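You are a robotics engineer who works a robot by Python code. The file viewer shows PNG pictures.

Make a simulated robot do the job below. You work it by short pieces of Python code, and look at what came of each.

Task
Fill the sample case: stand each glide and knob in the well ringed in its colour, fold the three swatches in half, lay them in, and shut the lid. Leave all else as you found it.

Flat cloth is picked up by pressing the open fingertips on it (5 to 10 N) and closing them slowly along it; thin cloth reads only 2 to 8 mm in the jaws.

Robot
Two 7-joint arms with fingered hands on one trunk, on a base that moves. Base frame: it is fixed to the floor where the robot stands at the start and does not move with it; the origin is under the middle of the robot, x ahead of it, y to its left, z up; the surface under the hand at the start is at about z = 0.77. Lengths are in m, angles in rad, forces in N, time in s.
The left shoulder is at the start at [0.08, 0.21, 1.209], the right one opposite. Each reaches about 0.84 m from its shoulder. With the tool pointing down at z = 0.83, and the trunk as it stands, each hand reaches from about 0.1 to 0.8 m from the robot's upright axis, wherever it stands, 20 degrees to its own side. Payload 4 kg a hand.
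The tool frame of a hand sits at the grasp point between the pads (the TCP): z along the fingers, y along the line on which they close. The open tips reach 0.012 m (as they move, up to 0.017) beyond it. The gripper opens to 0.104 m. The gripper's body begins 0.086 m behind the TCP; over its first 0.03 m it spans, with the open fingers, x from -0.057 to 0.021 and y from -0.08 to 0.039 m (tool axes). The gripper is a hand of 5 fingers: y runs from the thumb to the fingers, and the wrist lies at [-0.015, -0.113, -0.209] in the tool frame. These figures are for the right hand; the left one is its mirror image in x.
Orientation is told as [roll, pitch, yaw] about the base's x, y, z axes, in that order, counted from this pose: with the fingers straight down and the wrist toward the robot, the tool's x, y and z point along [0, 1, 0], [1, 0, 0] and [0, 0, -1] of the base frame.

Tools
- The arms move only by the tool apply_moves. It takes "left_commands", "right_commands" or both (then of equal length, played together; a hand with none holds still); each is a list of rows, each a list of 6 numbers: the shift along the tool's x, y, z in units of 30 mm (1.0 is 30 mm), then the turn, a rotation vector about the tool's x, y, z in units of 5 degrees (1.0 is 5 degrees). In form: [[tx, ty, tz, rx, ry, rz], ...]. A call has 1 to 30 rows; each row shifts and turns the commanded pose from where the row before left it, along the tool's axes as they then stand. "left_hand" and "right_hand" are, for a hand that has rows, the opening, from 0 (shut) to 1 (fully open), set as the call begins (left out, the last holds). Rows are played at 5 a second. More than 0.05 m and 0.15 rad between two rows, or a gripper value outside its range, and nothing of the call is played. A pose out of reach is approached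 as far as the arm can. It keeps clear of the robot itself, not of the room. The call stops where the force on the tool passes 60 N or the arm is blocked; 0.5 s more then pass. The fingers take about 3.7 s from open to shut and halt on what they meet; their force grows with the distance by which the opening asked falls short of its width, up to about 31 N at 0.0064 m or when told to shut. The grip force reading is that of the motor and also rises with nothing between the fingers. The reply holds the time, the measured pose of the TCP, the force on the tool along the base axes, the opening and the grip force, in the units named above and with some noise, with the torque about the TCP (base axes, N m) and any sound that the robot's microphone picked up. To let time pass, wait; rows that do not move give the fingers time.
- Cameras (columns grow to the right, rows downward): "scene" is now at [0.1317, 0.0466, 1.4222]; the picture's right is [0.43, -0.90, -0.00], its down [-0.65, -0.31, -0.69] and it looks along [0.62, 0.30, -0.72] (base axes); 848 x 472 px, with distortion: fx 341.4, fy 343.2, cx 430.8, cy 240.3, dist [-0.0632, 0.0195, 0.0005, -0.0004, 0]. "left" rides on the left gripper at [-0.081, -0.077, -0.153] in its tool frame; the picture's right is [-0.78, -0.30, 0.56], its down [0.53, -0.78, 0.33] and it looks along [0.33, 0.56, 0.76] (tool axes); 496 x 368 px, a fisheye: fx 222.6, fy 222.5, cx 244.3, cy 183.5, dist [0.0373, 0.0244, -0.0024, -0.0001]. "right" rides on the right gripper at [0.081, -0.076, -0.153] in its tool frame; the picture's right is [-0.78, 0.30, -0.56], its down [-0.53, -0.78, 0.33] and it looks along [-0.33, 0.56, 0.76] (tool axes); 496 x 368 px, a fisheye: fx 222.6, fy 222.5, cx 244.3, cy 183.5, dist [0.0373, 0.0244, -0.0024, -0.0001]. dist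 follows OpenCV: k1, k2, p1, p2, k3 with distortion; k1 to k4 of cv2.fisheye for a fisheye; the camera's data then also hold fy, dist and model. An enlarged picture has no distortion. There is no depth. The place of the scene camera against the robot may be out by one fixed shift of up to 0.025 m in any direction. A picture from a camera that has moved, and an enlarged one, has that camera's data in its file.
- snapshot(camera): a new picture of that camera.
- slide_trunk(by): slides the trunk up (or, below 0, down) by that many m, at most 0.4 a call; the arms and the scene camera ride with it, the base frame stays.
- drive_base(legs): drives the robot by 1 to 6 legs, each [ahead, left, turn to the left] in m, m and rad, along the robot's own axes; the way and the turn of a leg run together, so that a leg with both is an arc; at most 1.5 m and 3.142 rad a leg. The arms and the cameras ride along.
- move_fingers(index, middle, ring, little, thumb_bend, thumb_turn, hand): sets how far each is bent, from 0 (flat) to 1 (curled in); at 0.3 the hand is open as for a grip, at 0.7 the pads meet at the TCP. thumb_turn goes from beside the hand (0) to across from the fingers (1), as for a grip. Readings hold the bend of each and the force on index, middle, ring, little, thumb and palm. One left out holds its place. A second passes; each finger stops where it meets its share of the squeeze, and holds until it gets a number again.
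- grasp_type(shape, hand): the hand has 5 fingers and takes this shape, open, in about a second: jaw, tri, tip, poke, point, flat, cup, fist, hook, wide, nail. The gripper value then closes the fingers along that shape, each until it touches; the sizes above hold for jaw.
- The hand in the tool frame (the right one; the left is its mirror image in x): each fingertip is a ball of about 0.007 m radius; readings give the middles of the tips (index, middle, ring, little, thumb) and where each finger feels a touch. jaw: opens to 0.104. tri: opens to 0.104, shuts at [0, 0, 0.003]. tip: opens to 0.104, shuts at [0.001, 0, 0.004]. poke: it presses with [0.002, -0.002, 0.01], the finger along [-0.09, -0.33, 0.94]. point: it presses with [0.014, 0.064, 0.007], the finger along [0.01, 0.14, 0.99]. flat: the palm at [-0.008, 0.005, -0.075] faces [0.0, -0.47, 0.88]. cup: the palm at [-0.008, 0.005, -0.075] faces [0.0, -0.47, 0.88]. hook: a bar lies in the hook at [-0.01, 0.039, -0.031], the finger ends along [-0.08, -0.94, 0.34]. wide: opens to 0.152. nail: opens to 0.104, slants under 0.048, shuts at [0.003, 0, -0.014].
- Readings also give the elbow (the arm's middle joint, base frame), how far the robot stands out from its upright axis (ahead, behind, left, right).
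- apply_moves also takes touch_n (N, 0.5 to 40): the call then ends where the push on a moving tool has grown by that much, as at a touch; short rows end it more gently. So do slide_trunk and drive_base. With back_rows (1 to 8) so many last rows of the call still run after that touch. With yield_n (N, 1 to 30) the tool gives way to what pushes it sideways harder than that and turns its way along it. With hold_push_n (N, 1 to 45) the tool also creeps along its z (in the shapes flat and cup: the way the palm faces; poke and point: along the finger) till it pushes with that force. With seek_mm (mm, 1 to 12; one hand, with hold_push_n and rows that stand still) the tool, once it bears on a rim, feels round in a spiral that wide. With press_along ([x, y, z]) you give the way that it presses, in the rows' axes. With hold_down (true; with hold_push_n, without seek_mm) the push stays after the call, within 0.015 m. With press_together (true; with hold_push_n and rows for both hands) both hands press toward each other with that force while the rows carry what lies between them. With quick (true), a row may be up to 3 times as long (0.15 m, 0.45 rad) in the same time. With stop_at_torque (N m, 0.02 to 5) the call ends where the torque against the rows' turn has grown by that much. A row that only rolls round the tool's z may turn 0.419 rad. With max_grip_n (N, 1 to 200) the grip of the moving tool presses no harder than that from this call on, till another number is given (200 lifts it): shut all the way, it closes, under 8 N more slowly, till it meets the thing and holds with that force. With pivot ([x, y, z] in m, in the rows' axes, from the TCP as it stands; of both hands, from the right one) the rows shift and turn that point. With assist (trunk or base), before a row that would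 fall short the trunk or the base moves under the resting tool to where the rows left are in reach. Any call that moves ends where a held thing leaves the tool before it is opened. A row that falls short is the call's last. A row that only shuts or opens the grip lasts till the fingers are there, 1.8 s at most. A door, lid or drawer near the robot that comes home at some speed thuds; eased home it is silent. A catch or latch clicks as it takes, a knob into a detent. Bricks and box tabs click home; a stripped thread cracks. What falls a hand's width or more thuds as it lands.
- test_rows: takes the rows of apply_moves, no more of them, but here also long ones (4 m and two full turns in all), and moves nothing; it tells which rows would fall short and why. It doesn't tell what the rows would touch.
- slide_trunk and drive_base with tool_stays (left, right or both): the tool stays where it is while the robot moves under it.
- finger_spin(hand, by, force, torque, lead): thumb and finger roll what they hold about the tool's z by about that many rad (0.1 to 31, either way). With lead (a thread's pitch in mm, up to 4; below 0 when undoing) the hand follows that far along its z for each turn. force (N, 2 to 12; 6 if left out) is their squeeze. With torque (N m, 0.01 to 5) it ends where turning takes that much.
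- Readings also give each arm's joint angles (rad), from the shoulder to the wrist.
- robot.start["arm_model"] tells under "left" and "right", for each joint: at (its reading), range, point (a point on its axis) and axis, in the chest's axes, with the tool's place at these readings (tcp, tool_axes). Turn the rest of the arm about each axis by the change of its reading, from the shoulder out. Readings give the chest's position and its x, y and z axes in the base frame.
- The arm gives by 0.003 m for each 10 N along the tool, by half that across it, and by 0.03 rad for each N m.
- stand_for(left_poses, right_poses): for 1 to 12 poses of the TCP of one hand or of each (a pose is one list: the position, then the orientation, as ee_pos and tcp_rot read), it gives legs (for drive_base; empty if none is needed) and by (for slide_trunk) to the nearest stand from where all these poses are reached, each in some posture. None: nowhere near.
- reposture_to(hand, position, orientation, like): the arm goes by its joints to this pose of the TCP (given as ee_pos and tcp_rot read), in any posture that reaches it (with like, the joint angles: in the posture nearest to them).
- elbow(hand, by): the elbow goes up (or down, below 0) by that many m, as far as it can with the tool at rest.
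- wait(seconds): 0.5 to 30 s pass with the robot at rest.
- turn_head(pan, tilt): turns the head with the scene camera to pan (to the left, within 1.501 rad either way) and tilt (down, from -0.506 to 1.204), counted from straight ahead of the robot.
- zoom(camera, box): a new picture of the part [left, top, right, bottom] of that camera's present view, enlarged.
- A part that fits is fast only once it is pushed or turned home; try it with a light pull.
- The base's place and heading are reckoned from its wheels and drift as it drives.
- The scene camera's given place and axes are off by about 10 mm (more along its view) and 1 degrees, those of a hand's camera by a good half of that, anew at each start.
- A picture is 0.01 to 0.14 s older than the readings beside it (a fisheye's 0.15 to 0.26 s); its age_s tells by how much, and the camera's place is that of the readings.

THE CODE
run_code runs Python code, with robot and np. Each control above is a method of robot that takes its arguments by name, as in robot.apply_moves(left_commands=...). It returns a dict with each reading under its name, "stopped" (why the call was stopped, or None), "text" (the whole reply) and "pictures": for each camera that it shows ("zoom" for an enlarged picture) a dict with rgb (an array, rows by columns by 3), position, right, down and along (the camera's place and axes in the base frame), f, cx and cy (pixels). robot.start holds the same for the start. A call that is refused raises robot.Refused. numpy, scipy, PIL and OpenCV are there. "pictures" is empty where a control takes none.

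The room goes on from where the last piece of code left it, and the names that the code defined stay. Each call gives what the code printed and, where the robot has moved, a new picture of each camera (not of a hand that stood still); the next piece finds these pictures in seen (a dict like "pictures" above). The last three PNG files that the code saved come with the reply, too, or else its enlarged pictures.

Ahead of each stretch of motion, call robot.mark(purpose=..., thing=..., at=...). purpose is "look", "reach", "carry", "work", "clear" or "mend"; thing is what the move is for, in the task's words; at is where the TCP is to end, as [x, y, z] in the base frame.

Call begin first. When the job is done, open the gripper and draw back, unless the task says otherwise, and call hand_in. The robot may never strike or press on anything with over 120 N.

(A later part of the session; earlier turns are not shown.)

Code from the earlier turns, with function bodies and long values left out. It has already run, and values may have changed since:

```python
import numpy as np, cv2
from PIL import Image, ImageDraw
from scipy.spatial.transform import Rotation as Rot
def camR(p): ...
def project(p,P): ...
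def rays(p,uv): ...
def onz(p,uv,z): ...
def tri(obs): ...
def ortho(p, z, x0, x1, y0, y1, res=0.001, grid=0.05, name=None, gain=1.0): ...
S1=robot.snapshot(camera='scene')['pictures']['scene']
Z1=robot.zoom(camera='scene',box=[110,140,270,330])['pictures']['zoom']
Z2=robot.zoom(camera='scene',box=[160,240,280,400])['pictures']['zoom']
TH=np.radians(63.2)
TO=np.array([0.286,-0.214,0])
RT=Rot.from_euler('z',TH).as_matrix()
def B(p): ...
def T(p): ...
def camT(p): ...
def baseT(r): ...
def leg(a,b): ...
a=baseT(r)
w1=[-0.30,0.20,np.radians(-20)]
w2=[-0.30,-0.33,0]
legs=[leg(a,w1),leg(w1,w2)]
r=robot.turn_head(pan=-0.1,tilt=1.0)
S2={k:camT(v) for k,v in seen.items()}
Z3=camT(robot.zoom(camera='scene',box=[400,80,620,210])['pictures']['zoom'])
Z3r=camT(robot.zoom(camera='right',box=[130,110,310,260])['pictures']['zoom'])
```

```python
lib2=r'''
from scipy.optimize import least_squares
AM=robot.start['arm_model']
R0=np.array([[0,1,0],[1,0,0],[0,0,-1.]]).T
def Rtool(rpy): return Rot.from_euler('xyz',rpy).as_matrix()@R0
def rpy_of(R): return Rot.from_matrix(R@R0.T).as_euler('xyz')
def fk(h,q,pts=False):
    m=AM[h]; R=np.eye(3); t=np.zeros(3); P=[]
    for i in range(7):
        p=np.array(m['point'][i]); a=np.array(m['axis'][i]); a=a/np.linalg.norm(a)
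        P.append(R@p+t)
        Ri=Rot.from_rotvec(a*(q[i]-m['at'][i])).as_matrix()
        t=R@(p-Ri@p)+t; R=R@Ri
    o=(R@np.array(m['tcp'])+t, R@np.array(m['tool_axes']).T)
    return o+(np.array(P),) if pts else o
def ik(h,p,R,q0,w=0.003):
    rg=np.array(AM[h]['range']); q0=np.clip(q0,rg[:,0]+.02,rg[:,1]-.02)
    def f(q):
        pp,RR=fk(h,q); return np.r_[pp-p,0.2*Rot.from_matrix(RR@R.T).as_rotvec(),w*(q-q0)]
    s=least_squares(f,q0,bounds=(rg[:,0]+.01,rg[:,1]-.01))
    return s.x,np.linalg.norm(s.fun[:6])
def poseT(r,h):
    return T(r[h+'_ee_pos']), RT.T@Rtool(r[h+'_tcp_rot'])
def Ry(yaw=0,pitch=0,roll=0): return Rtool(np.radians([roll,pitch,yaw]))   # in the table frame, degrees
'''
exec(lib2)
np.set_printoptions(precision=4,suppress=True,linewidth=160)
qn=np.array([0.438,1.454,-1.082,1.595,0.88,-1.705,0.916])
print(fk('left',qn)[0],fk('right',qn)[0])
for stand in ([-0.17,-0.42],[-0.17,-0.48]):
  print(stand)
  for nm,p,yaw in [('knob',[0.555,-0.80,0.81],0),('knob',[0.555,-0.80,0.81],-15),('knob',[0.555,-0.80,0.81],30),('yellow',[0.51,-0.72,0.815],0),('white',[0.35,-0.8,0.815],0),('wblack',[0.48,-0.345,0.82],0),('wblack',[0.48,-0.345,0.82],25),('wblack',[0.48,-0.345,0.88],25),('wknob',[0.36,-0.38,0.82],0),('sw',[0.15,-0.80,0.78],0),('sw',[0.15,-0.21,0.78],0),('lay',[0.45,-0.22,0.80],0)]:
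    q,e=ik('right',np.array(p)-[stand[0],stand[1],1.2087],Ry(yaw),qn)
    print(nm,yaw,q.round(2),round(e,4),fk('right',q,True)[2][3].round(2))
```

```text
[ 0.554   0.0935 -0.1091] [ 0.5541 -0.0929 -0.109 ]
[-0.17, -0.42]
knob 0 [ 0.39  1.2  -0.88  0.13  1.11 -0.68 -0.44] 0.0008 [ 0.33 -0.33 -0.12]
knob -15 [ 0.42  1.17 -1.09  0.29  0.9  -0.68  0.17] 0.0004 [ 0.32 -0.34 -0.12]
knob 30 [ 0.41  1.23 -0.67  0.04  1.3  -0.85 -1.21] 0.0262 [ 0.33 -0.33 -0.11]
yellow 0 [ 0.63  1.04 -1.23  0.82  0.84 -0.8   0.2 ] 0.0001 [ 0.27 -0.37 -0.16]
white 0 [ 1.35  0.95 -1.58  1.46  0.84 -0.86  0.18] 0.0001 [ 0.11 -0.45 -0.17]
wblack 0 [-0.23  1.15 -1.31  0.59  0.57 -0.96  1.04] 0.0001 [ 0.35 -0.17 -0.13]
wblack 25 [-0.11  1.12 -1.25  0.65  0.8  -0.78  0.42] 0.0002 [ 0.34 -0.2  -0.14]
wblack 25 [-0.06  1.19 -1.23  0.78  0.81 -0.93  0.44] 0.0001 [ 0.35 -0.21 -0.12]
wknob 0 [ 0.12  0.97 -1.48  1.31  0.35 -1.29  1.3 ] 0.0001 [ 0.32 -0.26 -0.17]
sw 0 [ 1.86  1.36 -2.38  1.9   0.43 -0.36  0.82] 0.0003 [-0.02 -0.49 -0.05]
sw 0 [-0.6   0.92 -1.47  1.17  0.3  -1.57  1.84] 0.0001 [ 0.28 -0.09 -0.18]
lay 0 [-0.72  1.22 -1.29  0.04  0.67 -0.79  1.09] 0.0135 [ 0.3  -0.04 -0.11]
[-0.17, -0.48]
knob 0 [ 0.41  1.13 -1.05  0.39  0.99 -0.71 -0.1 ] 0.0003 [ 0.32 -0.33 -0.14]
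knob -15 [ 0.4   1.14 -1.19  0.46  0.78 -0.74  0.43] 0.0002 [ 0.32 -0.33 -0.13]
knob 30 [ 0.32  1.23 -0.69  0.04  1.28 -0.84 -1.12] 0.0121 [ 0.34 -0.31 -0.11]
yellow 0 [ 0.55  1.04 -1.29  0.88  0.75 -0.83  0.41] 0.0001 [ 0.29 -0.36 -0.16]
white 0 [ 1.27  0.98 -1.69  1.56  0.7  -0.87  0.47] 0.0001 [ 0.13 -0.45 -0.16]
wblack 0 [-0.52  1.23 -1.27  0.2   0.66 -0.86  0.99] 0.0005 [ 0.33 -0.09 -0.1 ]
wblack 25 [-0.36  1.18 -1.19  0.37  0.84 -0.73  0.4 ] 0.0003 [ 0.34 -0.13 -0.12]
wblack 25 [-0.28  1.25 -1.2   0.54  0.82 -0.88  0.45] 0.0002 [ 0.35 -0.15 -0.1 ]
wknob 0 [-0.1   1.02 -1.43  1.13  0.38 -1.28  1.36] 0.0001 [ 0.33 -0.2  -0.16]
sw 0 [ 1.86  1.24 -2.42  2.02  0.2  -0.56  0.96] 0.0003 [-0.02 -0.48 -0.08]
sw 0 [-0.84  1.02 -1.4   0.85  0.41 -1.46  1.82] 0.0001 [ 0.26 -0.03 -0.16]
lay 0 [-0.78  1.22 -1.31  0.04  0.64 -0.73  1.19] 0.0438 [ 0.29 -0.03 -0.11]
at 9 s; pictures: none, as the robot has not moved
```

```python
for stand in ([-0.16,-0.46,1.2087],[-0.16,-0.46,1.14],[-0.16,-0.46,1.10]):
  print(stand)
  for nm,p,yaw in [('knob',[0.555,-0.80,0.81],0),('knob',[0.555,-0.80,0.81],30),('knob',[0.555,-0.80,0.81],45),('white',[0.35,-0.8,0.815],0),('wblack',[0.48,-0.345,0.82],0),('wblack',[0.48,-0.345,0.82],25),('wknob',[0.36,-0.38,0.82],0),('wknob',[0.36,-0.38,0.82],25)]:
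    q,e=ik('right',np.array(p)-stand,Ry(yaw),qn)
    print(nm,yaw,q.round(2),round(e,4),(fk('right',q,True)[2][3]+stand).round(2))
  q,e=ik('left',np.array([0.15,-0.08,0.95])-stand,Ry(0),qn); print('left',q.round(2),round(e,4),(fk('left',q,True)[2][3]+stand).round(2))
# rough sizes
def pick(p,uv,z): return onz(p,uv,z)
print('stem tops',onz(Z3,[[329,160],[531,130],[601,197],[434,293],[723,279]],0.825))
print('knob tops',onz(Z3,[[598,103],[575,331]],0.815))
Image.fromarray(Z3r['rgb']).resize((992,992),Image.BICUBIC).save('a.png')
```

```text
[-0.16, -0.46, 1.2087]
knob 0 [ 0.47  1.11 -1.05  0.44  1.   -0.72 -0.12] 0.0003 [ 0.14 -0.81  1.07]
knob 30 [ 0.36  1.23 -0.68  0.04  1.29 -0.87 -1.16] 0.01 [ 0.17 -0.78  1.09]
knob 45 [ 0.38  1.23 -0.65  0.04  1.32 -0.97 -1.42] 0.0275 [ 0.17 -0.78  1.1 ]
white 0 [ 1.34  0.99 -1.7   1.57  0.75 -0.85  0.4 ] 0.0001 [-0.04 -0.92  1.05]
wblack 0 [-0.37  1.18 -1.31  0.46  0.59 -0.95  1.07] 0.0002 [ 0.18 -0.59  1.09]
wblack 25 [-0.23  1.14 -1.24  0.56  0.78 -0.78  0.48] 0.0002 [ 0.18 -0.63  1.08]
wknob 0 [-0.02  0.99 -1.45  1.24  0.36 -1.31  1.36] 0.0001 [ 0.17 -0.68  1.04]
wknob 25 [ 0.14  0.97 -1.48  1.3   0.49 -1.04  0.87] 0.0001 [ 0.16 -0.72  1.04]
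left [ 1.66  0.3  -0.74  2.24  0.73 -1.89 -0.46] 0.0002 [-0.1  -0.18  0.92]
[-0.16, -0.46, 1.14]
knob 0 [ 0.55  1.19 -1.08  0.63  0.96 -0.88 -0.01] 0.0002 [ 0.14 -0.83  1.02]
knob 30 [ 0.41  1.3  -0.74  0.17  1.25 -1.02 -1.01] 0.0008 [ 0.17 -0.8   1.05]
knob 45 [ 0.38  1.35 -0.67  0.04  1.3  -1.11 -1.34] 0.0155 [ 0.18 -0.79  1.06]
white 0 [ 1.33  1.01 -1.51  1.68  0.81 -1.07  0.35] 0.0001 [-0.04 -0.92  0.98]
wblack 0 [-0.29  1.27 -1.29  0.64  0.61 -1.12  1.05] 0.0001 [ 0.19 -0.61  1.05]
wblack 25 [-0.17  1.23 -1.23  0.72  0.8  -0.94  0.51] 0.0001 [ 0.2  -0.64  1.03]
wknob 0 [-0.01  1.11 -1.4   1.35  0.46 -1.45  1.32] 0.0001 [ 0.18 -0.69  1.  ]
wknob 25 [ 0.15  1.09 -1.41  1.42  0.6  -1.19  0.85] 0.0 [ 0.18 -0.73  1.  ]
left [ 1.75  0.74 -0.86  2.26  1.11 -1.87 -0.05] 0.0002 [-0.13 -0.06  0.91]
[-0.16, -0.46, 1.1]
knob 0 [ 0.58  1.24 -1.06  0.69  0.96 -0.97  0.02] 0.0002 [ 0.14 -0.84  0.99]
knob 30 [ 0.45  1.32 -0.77  0.29  1.23 -1.1  -0.9 ] 0.0005 [ 0.17 -0.81  1.01]
knob 45 [ 0.38  1.41 -0.68  0.04  1.29 -1.18 -1.3 ] 0.011 [ 0.18 -0.79  1.04]
white 0 [ 1.3   1.03 -1.38  1.73  0.85 -1.2   0.33] 0.0001 [-0.03 -0.92  0.94]
wblack 0 [-0.27  1.32 -1.27  0.69  0.64 -1.2   1.03] 0.0001 [ 0.2  -0.61  1.02]
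wblack 25 [-0.15  1.28 -1.21  0.77  0.82 -1.03  0.5 ] 0.0001 [ 0.2  -0.65  1.01]
wknob 0 [-0.01  1.18 -1.36  1.39  0.53 -1.53  1.3 ] 0.0 [ 0.19 -0.69  0.98]
wknob 25 [ 0.14  1.16 -1.36  1.46  0.66 -1.27  0.84] 0.0 [ 0.18 -0.73  0.98]
left [ 1.61  0.88 -0.67  2.23  1.22 -1.98  0.06] 0.0001 [-0.1  -0.03  0.9 ]
stem tops [[ 0.5129 -0.5741  0.825 ]
 [ 0.5273 -0.7309  0.825 ]
 [ 0.4487 -0.7579  0.825 ]
 [ 0.3702 -0.6149  0.825 ]
 [ 0.3584 -0.8121  0.825 ]]
knob tops [[ 0.5649 -0.799   0.815 ]
 [ 0.3336 -0.7036  0.815 ]]
at 9 s; pictures: a.png
```

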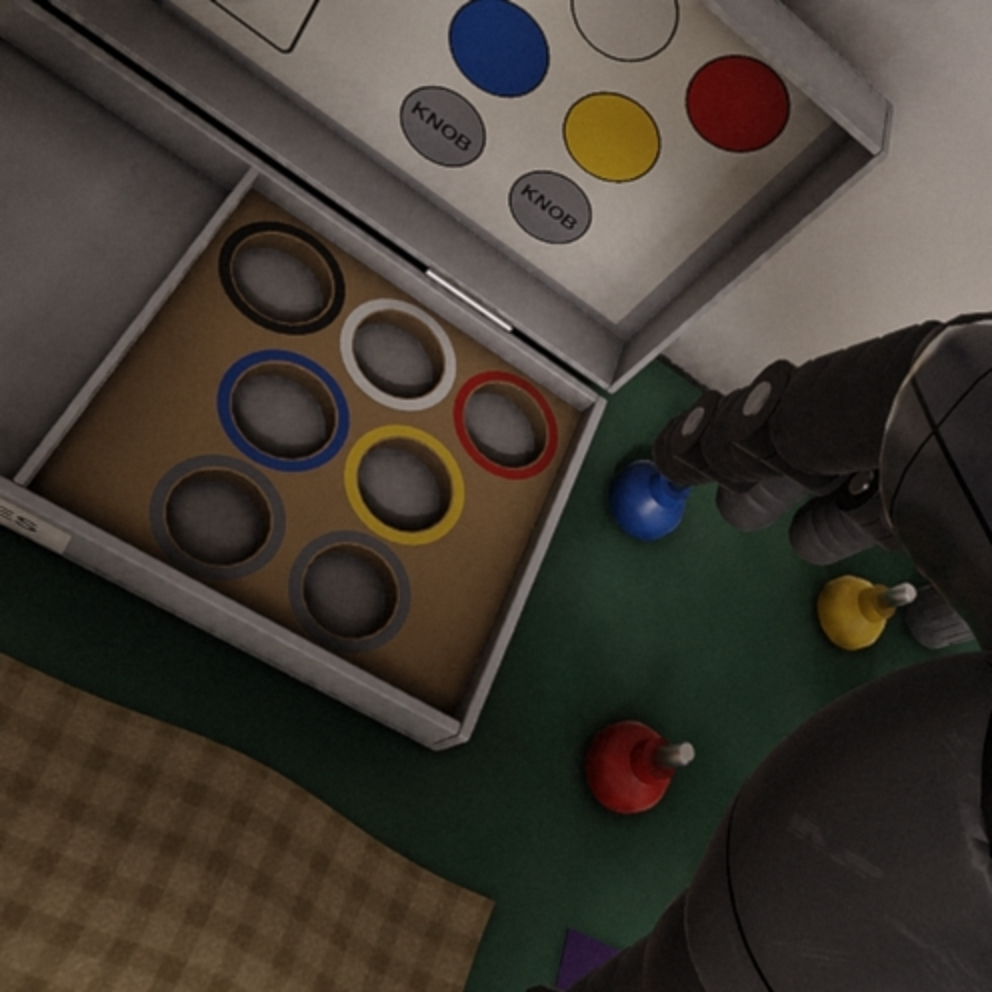

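```python
bt=baseT(r); print(bt)
pr=np.array([0.40,0.33,1.03-1.2087])
q,e=ik('left',pr,Ry(0),qn); print(q,e)
Rb=Rot.from_euler('z',bt[2]).as_matrix()
pT=Rb@pr+[bt[0],bt[1],1.2087]
robot.mark(purpose='reach',thing='swatches (left hand to its ready place)',at=B(pT).tolist())
r=robot.reposture_to(hand='left',position=B(pT).tolist(),orientation=[0,0,float(TH+bt[2])],like=q.tolist())
print(r['stopped'],r['clock'],r['left_joint angles'],poseT(r,'left')[0])
```

```text
[-0.3261 -0.3255 -0.026 ]
[ 1.4462  1.0154 -1.0521  2.146   1.026  -1.6686  0.3397] 0.00011165897931770562
None 14.1 [1.513, 1.063, -1.096, 2.171, 1.082, -1.62, 0.363] [ 0.0823 -0.0065  1.0304]
at 14 s; pictures: scene, left
```

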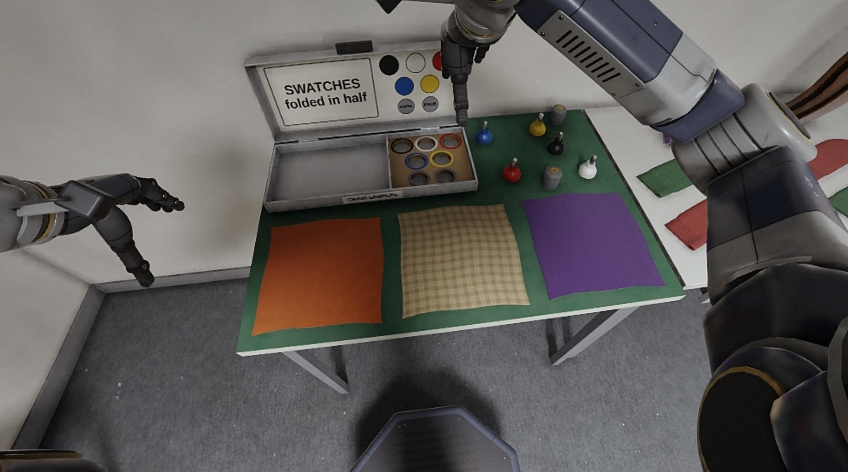

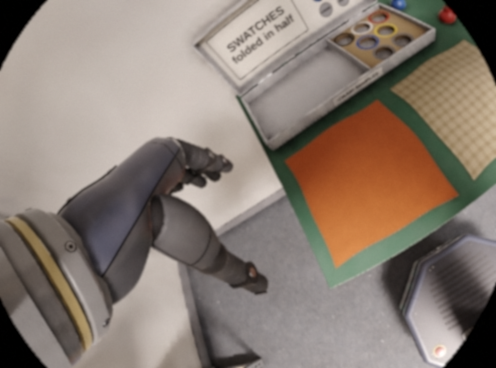

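```python
def zoomT(cam,box,name=None,scale=1):
    z=camT(robot.zoom(camera=cam,box=[float(b) for b in box])['pictures']['zoom'])
    if name:
        I=Image.fromarray(z['rgb'])
        if scale!=1: I=I.resize((int(I.size[0]*scale),int(I.size[1]*scale)),Image.BICUBIC)
        I.save(name)
    return z
S3={k:camT(v) for k,v in seen.items()}
Z3case=zoomT('scene',[230,30,500,220])
robot.mark(purpose='reach',thing='glides and knobs',at=B([0.40,-0.555,1.04]).tolist())
r=robot.drive_base(legs=[leg(baseT(r),[-0.16,-0.46,0])]); print(r['stopped'],r['clock'],baseT(r))
r=robot.slide_trunk(by=-0.055); print(r['text'])
```

```text
None 16.3 [-0.1617 -0.4514 -0.005 ]
clock: 17.6
left_ee_pos: [0.508, -0.059, 0.9756]
left_tcp_rot: [-0.005, 0.0, 1.098]
left_wrist_force: [0.2, 0.7, 0.0]
left_ft_torque: [0.0, -0.03, -0.05]
left_width: 0.1037
left_grip_force: 0.1
left_shape: jaw
left_bend: [0.3, 0.3, 0.3, 0.3, 0.3, 0.97]
left_finger forces: [0.0, 0.0, 0.0, 0.0, 0.0, 0.0]
left_fingertips: [[-0.0053, 0.0575, 0.0029], [0.0113, 0.0592, 0.0052], [0.027, 0.0599, 0.0004], [0.0428, 0.0569, -0.019], [-0.0002, -0.0592, 0.0019]]
left_joint angles: [1.513, 1.063, -1.098, 2.169, 1.08, -1.618, 0.361]
left_elbow: [0.241, -0.282, 1.001]
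right_ee_pos: [0.96, -0.1068, 1.0423]
right_tcp_rot: [-0.002, 0.002, 1.098]
right_wrist_force: [-1.4, 0.1, -0.9]
right_ft_torque: [0.17, -0.03, -0.06]
right_width: 0.1037
right_grip_force: 0.0
right_shape: jaw
right_bend: [0.3, 0.3, 0.3, 0.3, 0.3, 0.97]
right_finger forces: [0.1, 0.0, 0.0, 0.1, 0.0, 0.1]
right_fingertips: [[0.0061, 0.0583, 0.0027], [-0.0112, 0.0592, 0.0039], [-0.0275, 0.059, -0.0001], [-0.0427, 0.0577, -0.0187], [-0.0002, -0.059, 0.0015]]
right_joint angles: [0.438, 1.45, -1.082, 1.593, 0.876, -1.703, 0.913]
right_elbow: [1.091, -0.42, 1.11]
trunk travel left (down, up): [-0.53, 0.31]
robot x, y, heading: [0.6159, -0.5619, 1.1]
stands out: [0.64, 0.27, 0.54, 0.42]
chest position: [0.6231, -0.5608, 1.155]
chest axes: [[0.4547, 0.8906, -0.0022], [-0.8906, 0.4547, -0.0008], [0.0003, 0.0023, 1.0]]
head pan, tilt: [-0.099, 0.998]
at 18 s; pictures: scene, right, left, 017_zoom.png
```

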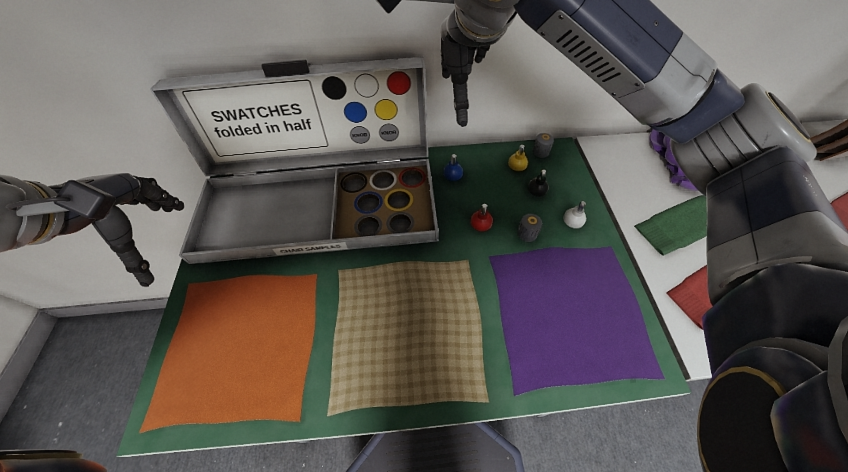

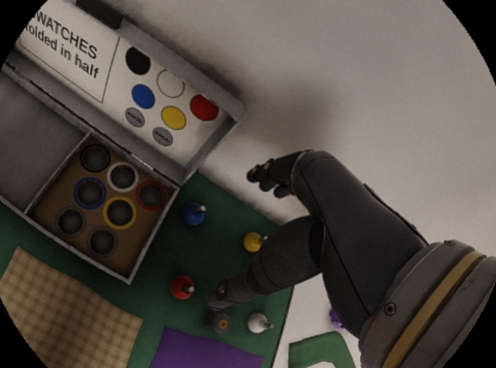

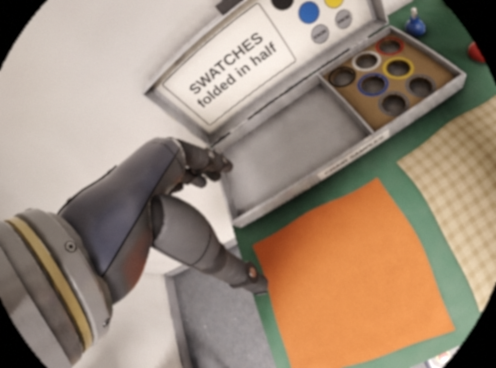

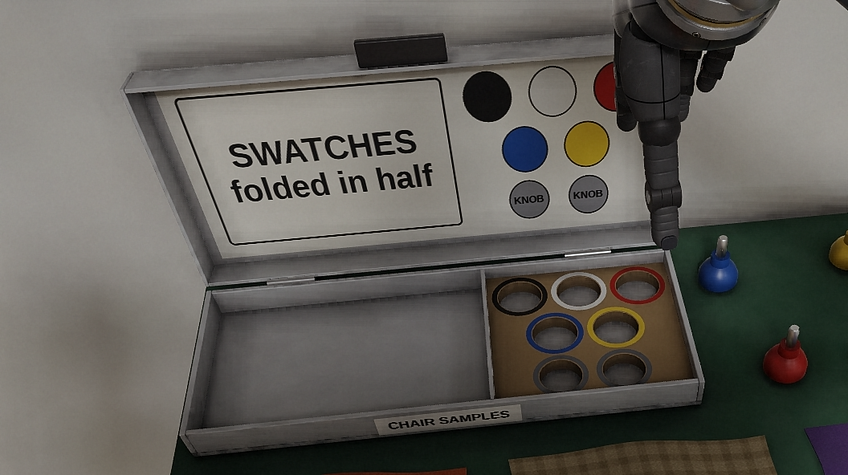

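```python
S4={k:camT(v) for k,v in seen.items()}; r4=r
A_w=zoomT('scene',[315,150,465,250],'a.png')
A_p=zoomT('scene',[430,125,610,250],'b.png')
R_w=zoomT('right',[20,120,200,300],'c.png',2)
R_p=zoomT('right',[150,190,300,340])
L_w=zoomT('left',[310,0,480,140])
```

```text
at 18 s; pictures: a.png, b.png, c.png
```

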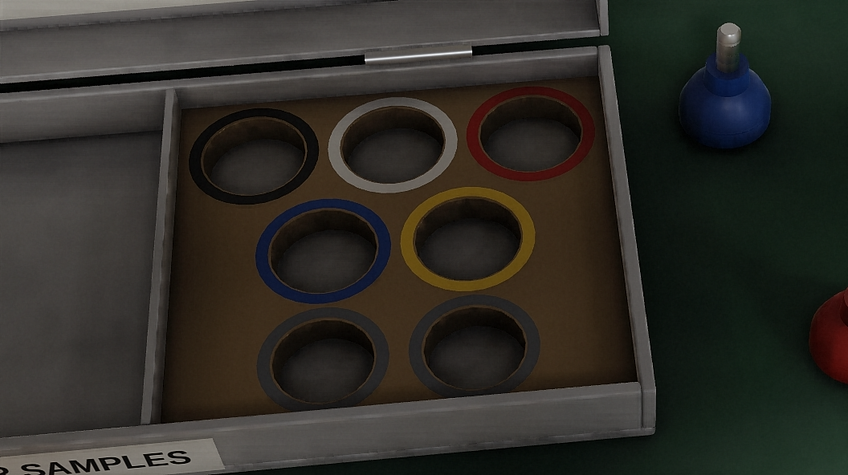

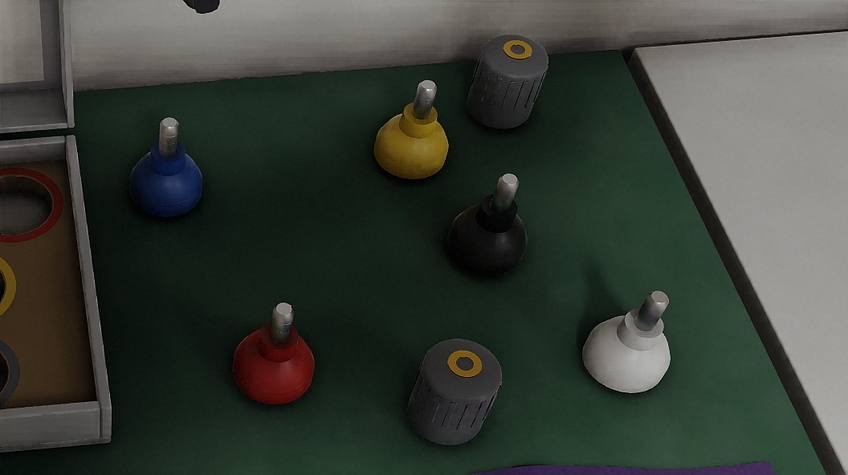

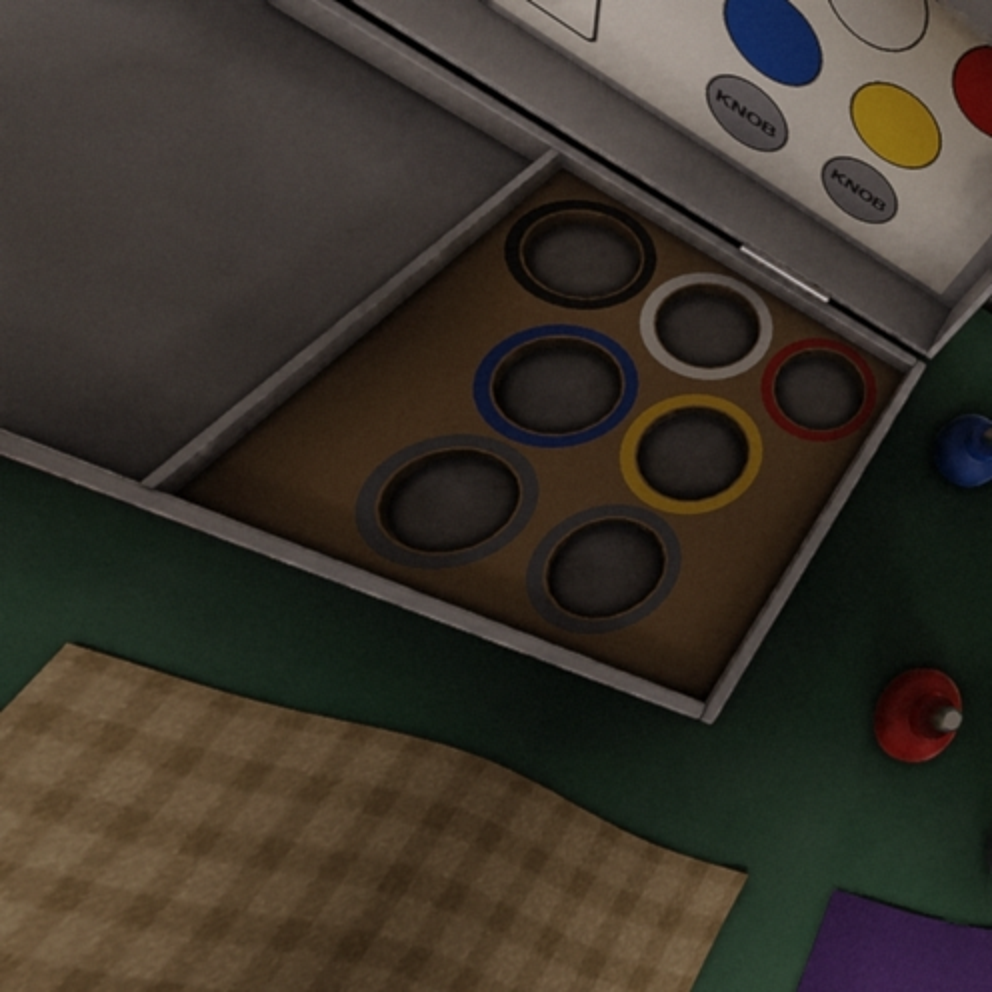

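```python
def show(z,name,scale=1,gain=1.0):
    I=Image.fromarray(np.clip(z['rgb'].astype(float)*gain,0,255).astype(np.uint8))
    if scale!=1: I=I.resize((int(I.size[0]*scale),int(I.size[1]*scale)),Image.BICUBIC)
    I.save(name)
show(R_p,'a.png',2,1.5); show(L_w,'b.png',2)
for z in (A_w,A_p,R_w,R_p,L_w): print({k:v for k,v in z.items() if k!='rgb'})
```

```text
{'position': array([-0.0363, -0.4667,  1.3489]), 'right': array([-0.1034, -0.9947,  0.001 ]), 'down': array([-0.8375,  0.0866, -0.5395]), 'along': array([ 0.5366, -0.0567, -0.842 ]), 'f': 1614.1, 'cx': 619.4, 'cy': 429.6, 'age_s': 0.05}
{'position': array([-0.0363, -0.4667,  1.3489]), 'right': array([-0.1034, -0.9947,  0.001 ]), 'down': array([-0.8375,  0.0866, -0.5395]), 'along': array([ 0.5366, -0.0567, -0.842 ]), 'f': 1275.1, 'cx': 82.7, 'cy': 438.9, 'age_s': 0.05}
{'position': array([ 0.3251, -0.4699,  1.1953]), 'right': array([ 0.2942, -0.776 ,  0.5579]), 'down': array([-0.7795, -0.5326, -0.3298]), 'along': array([ 0.5531, -0.3378, -0.7615]), 'f': 357.4, 'cx': 568.1, 'cy': 174.4, 'age_s': 0.237}
{'position': array([ 0.3251, -0.4699,  1.1953]), 'right': array([ 0.2942, -0.776 ,  0.5579]), 'down': array([-0.7795, -0.5326, -0.3298]), 'along': array([ 0.5531, -0.3378, -0.7615]), 'f': 587.6, 'cx': 314.7, 'cy': -17.5, 'age_s': 0.237}
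{'position': array([ 0.161 , -0.2092,  1.1287]), 'right': array([-0.2983, -0.7776, -0.5534]), 'down': array([-0.7747,  0.536 , -0.3356]), 'along': array([ 0.5576,  0.3286, -0.7623]), 'f': 255.5, 'cx': -52.1, 'cy': 547.7, 'age_s': 0.192}
at 18 s; pictures: a.png, b.png
```

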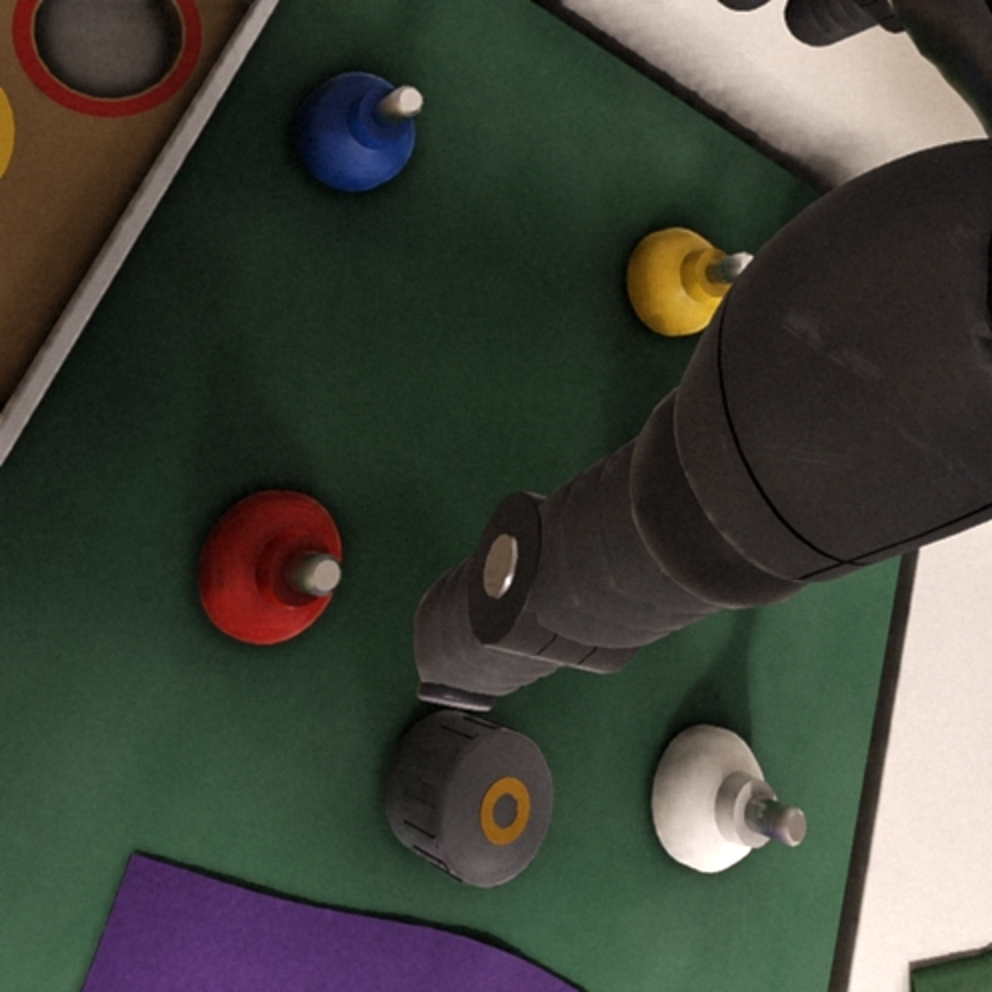

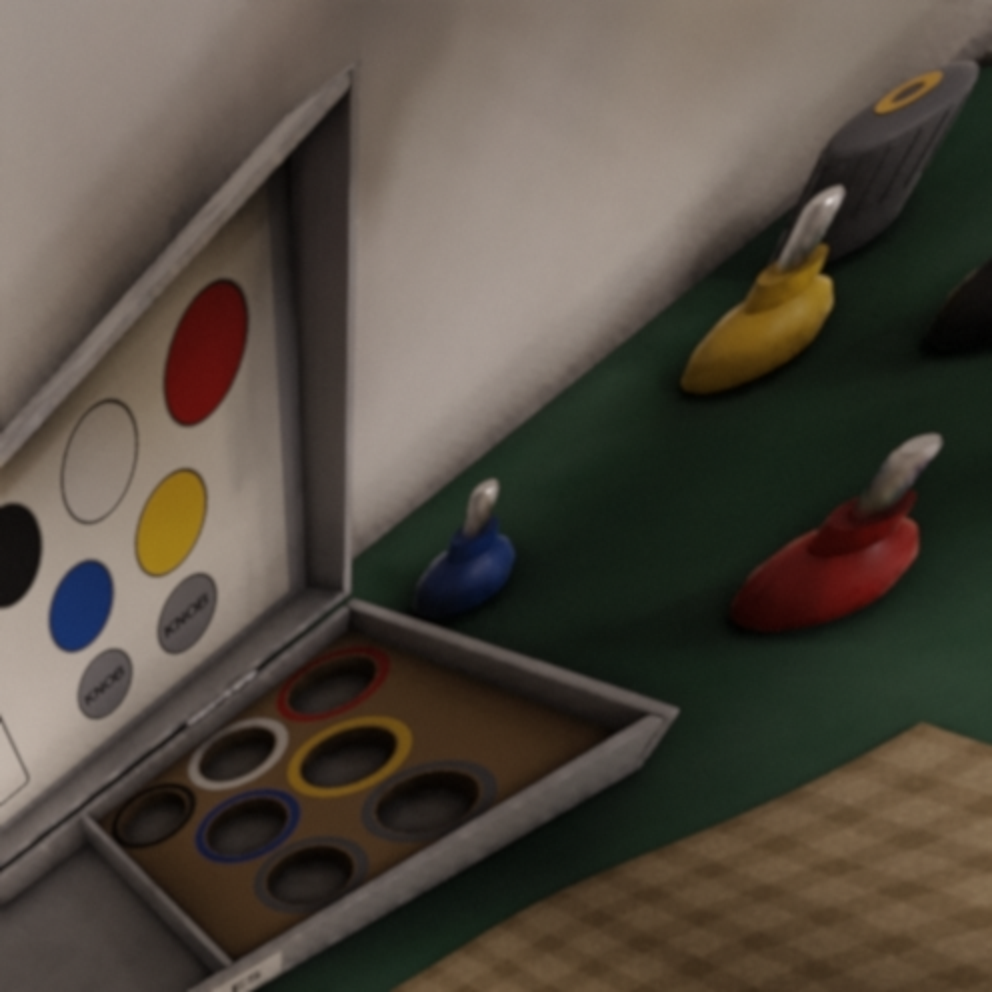

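```python
lib3=r'''
from scipy.ndimage import map_coordinates, gaussian_filter1d
def samp(p,P):
    uv=project(p,P.reshape(-1,3)); im=p['rgb'].astype(float)
    o=np.stack([map_coordinates(im[...,c],[uv[:,1],uv[:,0]],order=1,cval=np.nan) for c in range(3)],-1)
    return o.reshape(P.shape[:-1]+(3,))
def ringfit(p,c,R,w=0.003,n=90,it=3,ax=None):
    c=np.array(c,float); a=np.linspace(0,2*np.pi,n,endpoint=False)
    e1,e2=(np.array([1.,0,0]),np.array([0,1.,0])) if ax is None else ax
    D=np.cos(a)[:,None]*e1+np.sin(a)[:,None]*e2
    for k in range(it):
        rr=R+np.linspace(-w,w,41); S=np.sqrt(samp(p,c+D[:,None,:]*rr[None,:,None])+3)
        g=np.linalg.norm(gaussian_filter1d(S,2,axis=1,order=1),axis=2); ok=np.isfinite(g).all(1)
        if ok.sum()<n/4: return c,R,9,0
        re=rr[np.argmax(g[ok],1)]; x=np.cos(a[ok])*re; y=np.sin(a[ok])*re
        s=least_squares(lambda v:np.hypot(x-v[0],y-v[1])-v[2],[0,0,R],loss='cauchy',f_scale=0.0003,x_scale=1e-3,gtol=1e-15)
        c=c+s.x[0]*e1+s.x[1]*e2; R=s.x[2]; w=max(w*0.7,0.0012)
    return c,R,float(np.median(abs(s.fun))),float((abs(s.fun)<0.0006).sum()/n)
CORR={'scene':np.zeros(6),'left':np.zeros(6),'right':np.zeros(6)}
def corr(p,c,st=None):
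    q=dict(p); M=camR(p); M2=Rot.from_rotvec(c[3:]).as_matrix().T@M
    pos=np.asarray(p['position'])+c[:3]@M
    if st is not None:
        Rz=Rot.from_euler('z',st[2]).as_matrix(); o=np.array([0.3,-0.45,0])
        pos=Rz@(pos-o)+o+[st[0],st[1],0]; M2=M2@Rz.T
    q['position']=pos; q['right'],q['down'],q['along']=M2
    return q
'''
exec(lib3)
WN=['black','white','red','blue','yellow','k1','k2']
picks={'A_w':(A_w,[[254,156],[392,145],[531,133],[323,250],[468,238],[323,358],[474,347]],1),
'R_w':(R_w,[[580,253],[706,326],[819,389],[556,386],[691,453],[448,501],[604,568]],2),
'L_w':(L_w,[[153,816],[239,753],[333,683],[248,826],[349,756],[311,874],[429,801]],2),
'Z3r':(Z3r,[[281,277],[398,354],[505,425],[283,410],[404,484],[218,518],[349,591]],2),
'Z3case':(Z3case,[[520,296],[578,291],[637,285],[555,333],[615,327],[561,374],[624,368]],1),
'Z1':(camT(Z1),[[307,401],[320,349],[332,298],[389,354],[396,303],[459,336],[462,284]],1)}
OBS=[]  # (camera, stand, picture, point name, uv, sigma px)
meta={'A_w':('scene',0),'R_w':('right',0),'L_w':('left',0),'Z3r':('right',1),'Z3case':('scene',1),'Z1':('scene',2)}
for k,(p,uvs,sc) in picks.items():
    print(k)
    for nm,uv in zip(WN,uvs):
        c=onz(p,np.array(uv)/sc,0.79)[0]
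        c2,R,e,fr=ringfit(p,c,0.0295,0.003)
        print('  ',nm,c2,round(R,4),round(e,5),round(fr,2),(c2-c)[:2].round(4))
        if fr>0.6 and k!='Z1': OBS.append((*meta[k],p,'w_'+nm,project(p,c2)[0],0.4))
```

```text
A_w
   black [ 0.4869 -0.3519  0.79  ] 0.0297 0.00017 1.0 [0.0007 0.0002]
   white [ 0.4875 -0.4158  0.79  ] 0.0299 0.00017 1.0 [ 0.0009 -0.0002]
   red [ 0.4879 -0.48    0.79  ] 0.0298 0.00015 1.0 [0.0004 0.0003]
   blue [ 0.4275 -0.3835  0.79  ] 0.0297 0.00015 1.0 [0.0002 0.0001]
   yellow [ 0.4279 -0.4475  0.79  ] 0.0299 0.00015 1.0 [0.0004 0.0002]
   k1 [ 0.3678 -0.3831  0.79  ] 0.0278 0.00013 0.89 [-0.0008  0.0001]
   k2 [ 0.368  -0.4472  0.79  ] 0.0279 0.00012 0.83 [ 0.0003 -0.    ]
R_w
   black [ 0.4768 -0.352   0.79  ] 0.0294 0.00017 0.99 [ 0.0009 -0.0009]
   white [ 0.4761 -0.4157  0.79  ] 0.0301 0.00014 0.98 [ 0.0015 -0.0003]
   red [ 0.4754 -0.4793  0.79  ] 0.0294 0.00017 0.97 [ 0.0009 -0.0002]
   blue [ 0.4167 -0.3832  0.79  ] 0.0294 0.00011 0.99 [ 0.0015 -0.0003]
   yellow [ 0.416  -0.4468  0.79  ] 0.0299 9e-05 1.0 [ 0.0011 -0.0007]
   k1 [ 0.3571 -0.3826  0.79  ] 0.0276 0.00012 0.99 [ 0.0013 -0.0003]
   k2 [ 0.3563 -0.446   0.79  ] 0.0277 9e-05 0.98 [ 0.001  -0.0004]
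L_w
   black [ 0.4917 -0.3495  0.79  ] 0.029 0.00037 0.69 [0.0024 0.0003]
   white [ 0.4895 -0.4134  0.79  ] 0.031 0.00034 0.58 [0.002  0.0017]
   red [ 0.4881 -0.4781  0.79  ] 0.0294 0.00039 0.69 [0.0015 0.0011]
   blue [ 0.4299 -0.3801  0.79  ] 0.0292 0.00027 0.89 [0.0025 0.0007]
   yellow [ 0.4284 -0.4441  0.79  ] 0.0306 0.00034 0.79 [0.0018 0.0008]
   k1 [ 0.3693 -0.3783  0.79  ] 0.0278 0.00031 0.7 [0.0016 0.001 ]
   k2 [ 0.368  -0.4425  0.79  ] 0.0277 0.0004 0.69 [0.0024 0.0006]
Z3r
   black [ 0.4772 -0.3502  0.79  ] 0.0293 0.0002 1.0 [ 0.0007 -0.0005]
   white [ 0.4766 -0.414   0.79  ] 0.0301 0.00016 1.0 [ 0.0008 -0.0001]
   red [ 0.4759 -0.4777  0.79  ] 0.0294 0.00019 0.99 [ 0.0011 -0.0002]
   blue [ 0.417  -0.3814  0.79  ] 0.0294 0.00012 1.0 [ 0.0008 -0.0003]
   yellow [ 0.4164 -0.4451  0.79  ] 0.0299 0.00013 1.0 [ 0.0008 -0.0003]
   k1 [ 0.3573 -0.3808  0.79  ] 0.0277 0.00012 0.81 [0.0012 0.0003]
   k2 [ 0.3564 -0.4444  0.79  ] 0.0277 0.00019 0.79 [ 0.0007 -0.0003]
Z3case
   black [ 0.4887 -0.3497  0.79  ] 0.0293 0.00024 0.88 [0.     0.0009]
   white [ 0.4896 -0.4139  0.79  ] 0.0302 0.00024 0.92 [ 0.001  -0.0004]
   red [ 0.4904 -0.4783  0.79  ] 0.0296 0.00024 0.89 [ 0.0004 -0.    ]
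   blue [ 0.4295 -0.3816  0.79  ] 0.0295 0.00023 0.87 [0.0008 0.0006]
   yellow [ 0.4303 -0.446   0.79  ] 0.0301 0.00022 0.93 [ 0.0008 -0.0006]
   k1 [ 0.3697 -0.3815  0.79  ] 0.0279 0.0002 0.83 [-0.0012  0.0007]
   k2 [ 0.3702 -0.4458  0.79  ] 0.0279 0.00031 0.79 [-0.0008  0.0002]
Z1
   black [ 0.4757 -0.3546  0.79  ] 0.0289 0.00033 0.69 [-0.0015  0.0016]
   white [ 0.4746 -0.4172  0.79  ] 0.0296 0.00021 0.96 [-0.0003 -0.003 ]
   red [ 0.4733 -0.4796  0.79  ] 0.0288 0.00033 0.79 [ 0.0004 -0.0023]
   blue [ 0.4163 -0.3857  0.79  ] 0.0291 0.00027 0.9 [ 0.0006 -0.0012]
   yellow [ 0.4151 -0.4485  0.79  ] 0.0295 0.00023 0.94 [-0.0001 -0.001 ]
   k1 [ 0.3571 -0.3855  0.79  ] 0.0275 0.00027 0.76 [-0.0002 -0.0028]
   k2 [ 0.3561 -0.4486  0.79  ] 0.0274 0.00037 0.7 [-0.0013  0.001 ]
at 18 s; pictures: none, as the robot has not moved
```

```python
def add(cam,st,p,d,sc=1,sig=1.0):
    for nm,uv in d.items(): OBS.append((cam,st,p,nm,(np.array(uv,float)+0.5)/sc-0.5,sig))
add('scene',0,A_p,{'g_blue':[169,122],'g_yellow':[427,85],'g_black':[509,179],'g_red':[284,309],'g_white':[659,297],'k_far':[517,49],'k_near':[464,364]})
add('right',0,R_p,{'g_blue':[408,101],'g_red':[322,576],'g_white':[794,826],'k_near':[505,811],'pur_fl':[134,853]},2)
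add('left',0,L_w,{'g_blue':[489,486],'g_yellow':[833,193],'g_red':[927,441],'k_far':[909,92],'pl_fr':[924,723],'c_fr':[680,710],'lid_tr':[353,66]},2,2)
add('scene',1,Z3,{'g_blue':[329,161],'g_yellow':[531,130],'g_black':[601,197],'g_red':[434,294],'g_white':[723,279],'k_far':[598,103],'k_near':[575,331],'pur_fl':[448,441],'pl_fr':[391,452],'c_fr':[301,372]})
add('right',1,Z3r,{'g_yellow':[907,595],'g_red':[685,753],'pl_fr':[495,901],'pur_fl':[567,929],'c_fr':[467,741],'lid_tr':[888,153]},2)
add('right',0,R_w,{'pl_fr':[747,874],'pl_fl':[70,644],'pur_fl':[836,890],'c_fr':[712,723]},2)
add('scene',0,A_w,{'c_fr':[656,389]})
add('scene',0,S4['scene'],{'pl_fl':[338.5,270],'pl_fr':[468.5,260.5],'pur_fl':[489.5,256.5],'pl_nl':[327.5,415.5],'pl_nr':[488.5,402],'or_nl':[140,431.5],'or_nr':[301.5,421.5],'or_fl':[188,283.5],'or_fr':[317,274.5]},1,0.7)
add('scene',1,S3['scene'],{'pl_fl':[397,212.5],'pl_nl':[402,317.5],'pl_nr':[529.5,305],'or_nl':[251,335],'or_nr':[382,323.5],'or_fl':[272,225.5],'or_fr':[380,217]},1,0.7)
add('left',0,S4['left'],{'or_fl':[254,245],'or_fr':[379,179],'or_nr':[454,329],'pl_fl':[398,161]},1,0.7)
add('left',1,S3['left'],{'or_fl':[285,161],'or_fr':[378,100],'or_nr':[458,196],'or_nl':[336,267],'pl_fl':[391,89]},1,0.7)
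add('right',0,S4['right'],{'pl_fl':[17,248]},1,0.7)
add('right',1,S2['right'],{'pl_fl':[120,209],'pl_nl':[60,319],'pl_nr':[177,364],'or_fr':[101,200],'or_fl':[15,138],'or_nr':[36,310]},1,0.8)
PTS={}; STC={}
def bundle(verbose=True,extra=None):
    global PTS
    names=sorted({o[3] for o in OBS}); names=[n for n in names if sum(o[3]==n for o in OBS)>1]
    sts=sorted({o[1] for o in OBS}-{REF}); cams=['scene','left','right']
    X0=[PTS[n] if n in PTS else tri([(o[2],o[4]) for o in OBS if o[3]==n])[0] for n in names]
    groups={}
    for o in OBS:
        if o[3] in names: groups.setdefault(id(o[2]),[]).append(o)
    G=[(g[0][0],g[0][1],g[0][2],[names.index(o[3]) for o in g],np.array([o[4] for o in g]),np.array([o[5] for o in g])) for g in groups.values()]
    def un(v): return v[:18].reshape(3,6),v[18:18+3*len(sts)].reshape(-1,3),v[18+3*len(sts):].reshape(-1,3)
    flat=[i for i,n in enumerate(names) if n[:3] in('or_','pl_','pur')]; wl=[i for i,n in enumerate(names) if n[:2]=='w_']; gl=[i for i,n in enumerate(names) if n[:2]=='g_']; kl=[i for i,n in enumerate(names) if n[:2]=='k_']
    def f(v):
        C,S,X=un(v); res=[]
        for cam,st,p,ix,uv,sg in G:
            q=corr(p,C[cams.index(cam)],None if st==REF else S[sts.index(st)])
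            sg2=np.hypot(sg,p['f']*0.0008)
            res.append(((project(q,X[ix])-uv)/sg2[:,None]).ravel())
        res.append((C/np.array([[.008]*3+[.01]*3,[.004]*3+[.006]*3,[.004]*3+[.006]*3])).ravel()); res.append((S/[.01,.01,.015]).ravel())
        for L,s in((flat,.001),(wl,.0003),(gl,.0005),(kl,.0005)):
            if L: res.append((X[L,2]-X[L,2].mean())/s)
        if extra: res.append(np.atleast_1d(extra(dict(zip(cams,C)),dict(zip(names,X)))))
        return np.concatenate(res)
    v0=np.r_[np.concatenate([CORR[c] for c in cams]),np.ravel([STC.get(s,np.zeros(3)) for s in sts]),np.ravel(X0)]
    s=least_squares(f,v0,loss='soft_l1',x_scale=0.003,max_nfev=60)
    C,S,X=un(s.x); cov=np.linalg.inv(s.jac.T@s.jac); sd=un(np.sqrt(np.diag(cov)))
    for c,v in zip(cams,C): CORR[c]=v
    for c,v in zip(sts,S): STC[c]=v
    PTS.update(zip(names,X))
    if verbose:
        print('rms',np.sqrt(np.mean(s.fun**2))); print(C,'\n',sd[0],'\n',S)
        for n,x,e in zip(names,X,sd[2]): print(n,x,e)
        for cam,st,p,ix,uv,sg in G:
            e=project(corr(p,CORR[cam],STC.get(st) if st!=REF else None),X[ix])-uv
            for i,ee,s_ in zip(ix,e,sg):
                if np.linalg.norm(ee)>3*np.hypot(s_,p['f']*0.0008): print(' out',cam,st,names[i],ee)
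REF=0
bundle()
```

```text
rms 0.6186589212296253
[[-0.0048  0.0063  0.0025  0.0019 -0.0006  0.0162]
 [ 0.0038  0.0006 -0.0026 -0.008   0.0034 -0.0032]
 [ 0.0004 -0.0081  0.0003 -0.0065 -0.0008  0.0009]] 
 [[0.0044 0.0047 0.0043 0.0033 0.0039 0.0045]
 [0.0048 0.0033 0.0035 0.0043 0.0045 0.0044]
 [0.0032 0.0053 0.0031 0.0046 0.0036 0.0044]] 
 [[ 0.0011 -0.0012 -0.001 ]]
c_fr [ 0.3207 -0.514   0.8065] [0.0049 0.0043 0.0054]
g_black [ 0.4273 -0.7472  0.8314] [0.0061 0.006  0.0051]
g_blue [ 0.4941 -0.5693  0.8313] [0.0063 0.0047 0.0051]
g_red [ 0.3532 -0.6066  0.8314] [0.0052 0.0047 0.0051]
g_white [ 0.3377 -0.7984  0.8313] [0.0054 0.0063 0.0051]
g_yellow [ 0.5045 -0.722   0.8315] [0.0068 0.0059 0.0051]
k_far [ 0.5393 -0.7885  0.8221] [0.0075 0.0066 0.0053]
k_near [ 0.315  -0.6925  0.8222] [0.0051 0.0053 0.0053]
lid_tr [ 0.5533 -0.5185  1.0028] [0.007  0.0049 0.0042]
or_fl [ 0.2847 -0.0334  0.7743] [0.0048 0.006  0.0059]
or_fr [ 0.2739 -0.2786  0.7746] [0.0046 0.0043 0.0059]
or_nl [ 0.0368 -0.0209  0.7742] [0.0045 0.0059 0.0059]
or_nr [ 0.0269 -0.2663  0.7734] [0.0043 0.0044 0.006 ]
pl_fl [ 0.2791 -0.3197  0.7753] [0.0045 0.0042 0.0059]
pl_fr [ 0.2711 -0.5659  0.7745] [0.0047 0.0046 0.0058]
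pl_nl [ 0.0318 -0.3071  0.7741] [0.0043 0.0043 0.0059]
pl_nr [ 0.0221 -0.5539  0.774 ] [0.0046 0.0046 0.0059]
pur_fl [ 0.2745 -0.6066  0.7742] [0.0048 0.0048 0.0058]
w_black [ 0.4813 -0.3495  0.793 ] [0.006  0.0043 0.0054]
w_blue [ 0.4214 -0.3802  0.793 ] [0.0054 0.0042 0.0054]
w_k1 [ 0.3621 -0.3792  0.793 ] [0.005  0.0041 0.0054]
w_k2 [ 0.361  -0.4426  0.7931] [0.005  0.0041 0.0054]
w_red [ 0.4794 -0.4764  0.793 ] [0.0061 0.0043 0.0054]
w_white [ 0.4803 -0.4129  0.793 ] [0.006  0.0043 0.0054]
w_yellow [ 0.4205 -0.4436  0.793 ] [0.0055 0.0042 0.0054]
 out right 1 pl_nr [-2.5601  1.6632]
at 18 s; pictures: none, as the robot has not moved
```

```python
robot.mark(purpose='reach',thing='red glide',at=B([0.353,-0.607,0.90]).tolist())
r=robot.grasp_type(shape='tri',hand='right')
print(r['right_fingertips'],r['right_bend'],r['right_width'])
def tipsT(r,h):
    p,R=poseT(r,h); return p+np.array(r[h+'_fingertips'])@R.T
def draw(z,cam,name,pts=(),balls=(),circles=(),scale=1,gain=1.0,lines=()):
    q=corr(z,CORR[cam]) if cam else z
    I=Image.fromarray(np.clip(z['rgb'].astype(float)*gain,0,255).astype(np.uint8))
    if scale!=1: I=I.resize((int(I.size[0]*scale),int(I.size[1]*scale)),Image.BICUBIC)
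    D=ImageDraw.Draw(I); pr=lambda P:(project(q,P)+0.5)*scale-0.5; a=np.linspace(0,2*np.pi,49)
    for P in pts:
        u,v=pr(P)[0]; D.line([u-5,v,u+5,v],fill='cyan'); D.line([u,v-5,u,v+5],fill='cyan')
    for P,rad in balls:
        d=P-q['position']; d/=np.linalg.norm(d); e1=np.cross(d,[0.3,0.5,0.1]); e1/=np.linalg.norm(e1); e2=np.cross(d,e1)
        D.line([tuple(x) for x in pr(P+rad*(np.cos(a)[:,None]*e1+np.sin(a)[:,None]*e2))],fill='lime')
    for P,rad in circles:
        D.line([tuple(x) for x in pr(np.array(P)+rad*np.stack([np.cos(a),np.sin(a),0*a],1))],fill='magenta')
    for L in lines:
        L=np.array(L,float); Q=np.concatenate([np.linspace(L[i],L[i+1],12) for i in range(len(L)-1)]); D.line([tuple(x) for x in pr(Q)],fill='cyan')
    I.save(name)
z=zoomT('right',[180,130,380,330]); draw(z,'right','a.png',balls=[(t,0.007) for t in tipsT(r,'right')],scale=2,gain=1.8)
z2=zoomT('scene',[400,20,540,140]); draw(z2,'scene','b.png',balls=[(t,0.007) for t in tipsT(r,'right')],gain=1.5)
z3=zoomT('scene',[80,160,220,300]); draw(z3,'scene','c.png',balls=[(t,0.007) for t in tipsT(r,'left')],gain=1.5)
```

```text
[[0.0077, 0.0575, 0.0023], [-0.0085, 0.0587, 0.0042], [-0.0247, -0.0076, -0.0527], [-0.0369, -0.0088, -0.0564], [-0.0002, -0.059, 0.0015]] [0.31, 0.3, 0.93, 0.93, 0.3, 0.97] 0.1022
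at 18 s; pictures: scene, a.png, b.png, c.png
```

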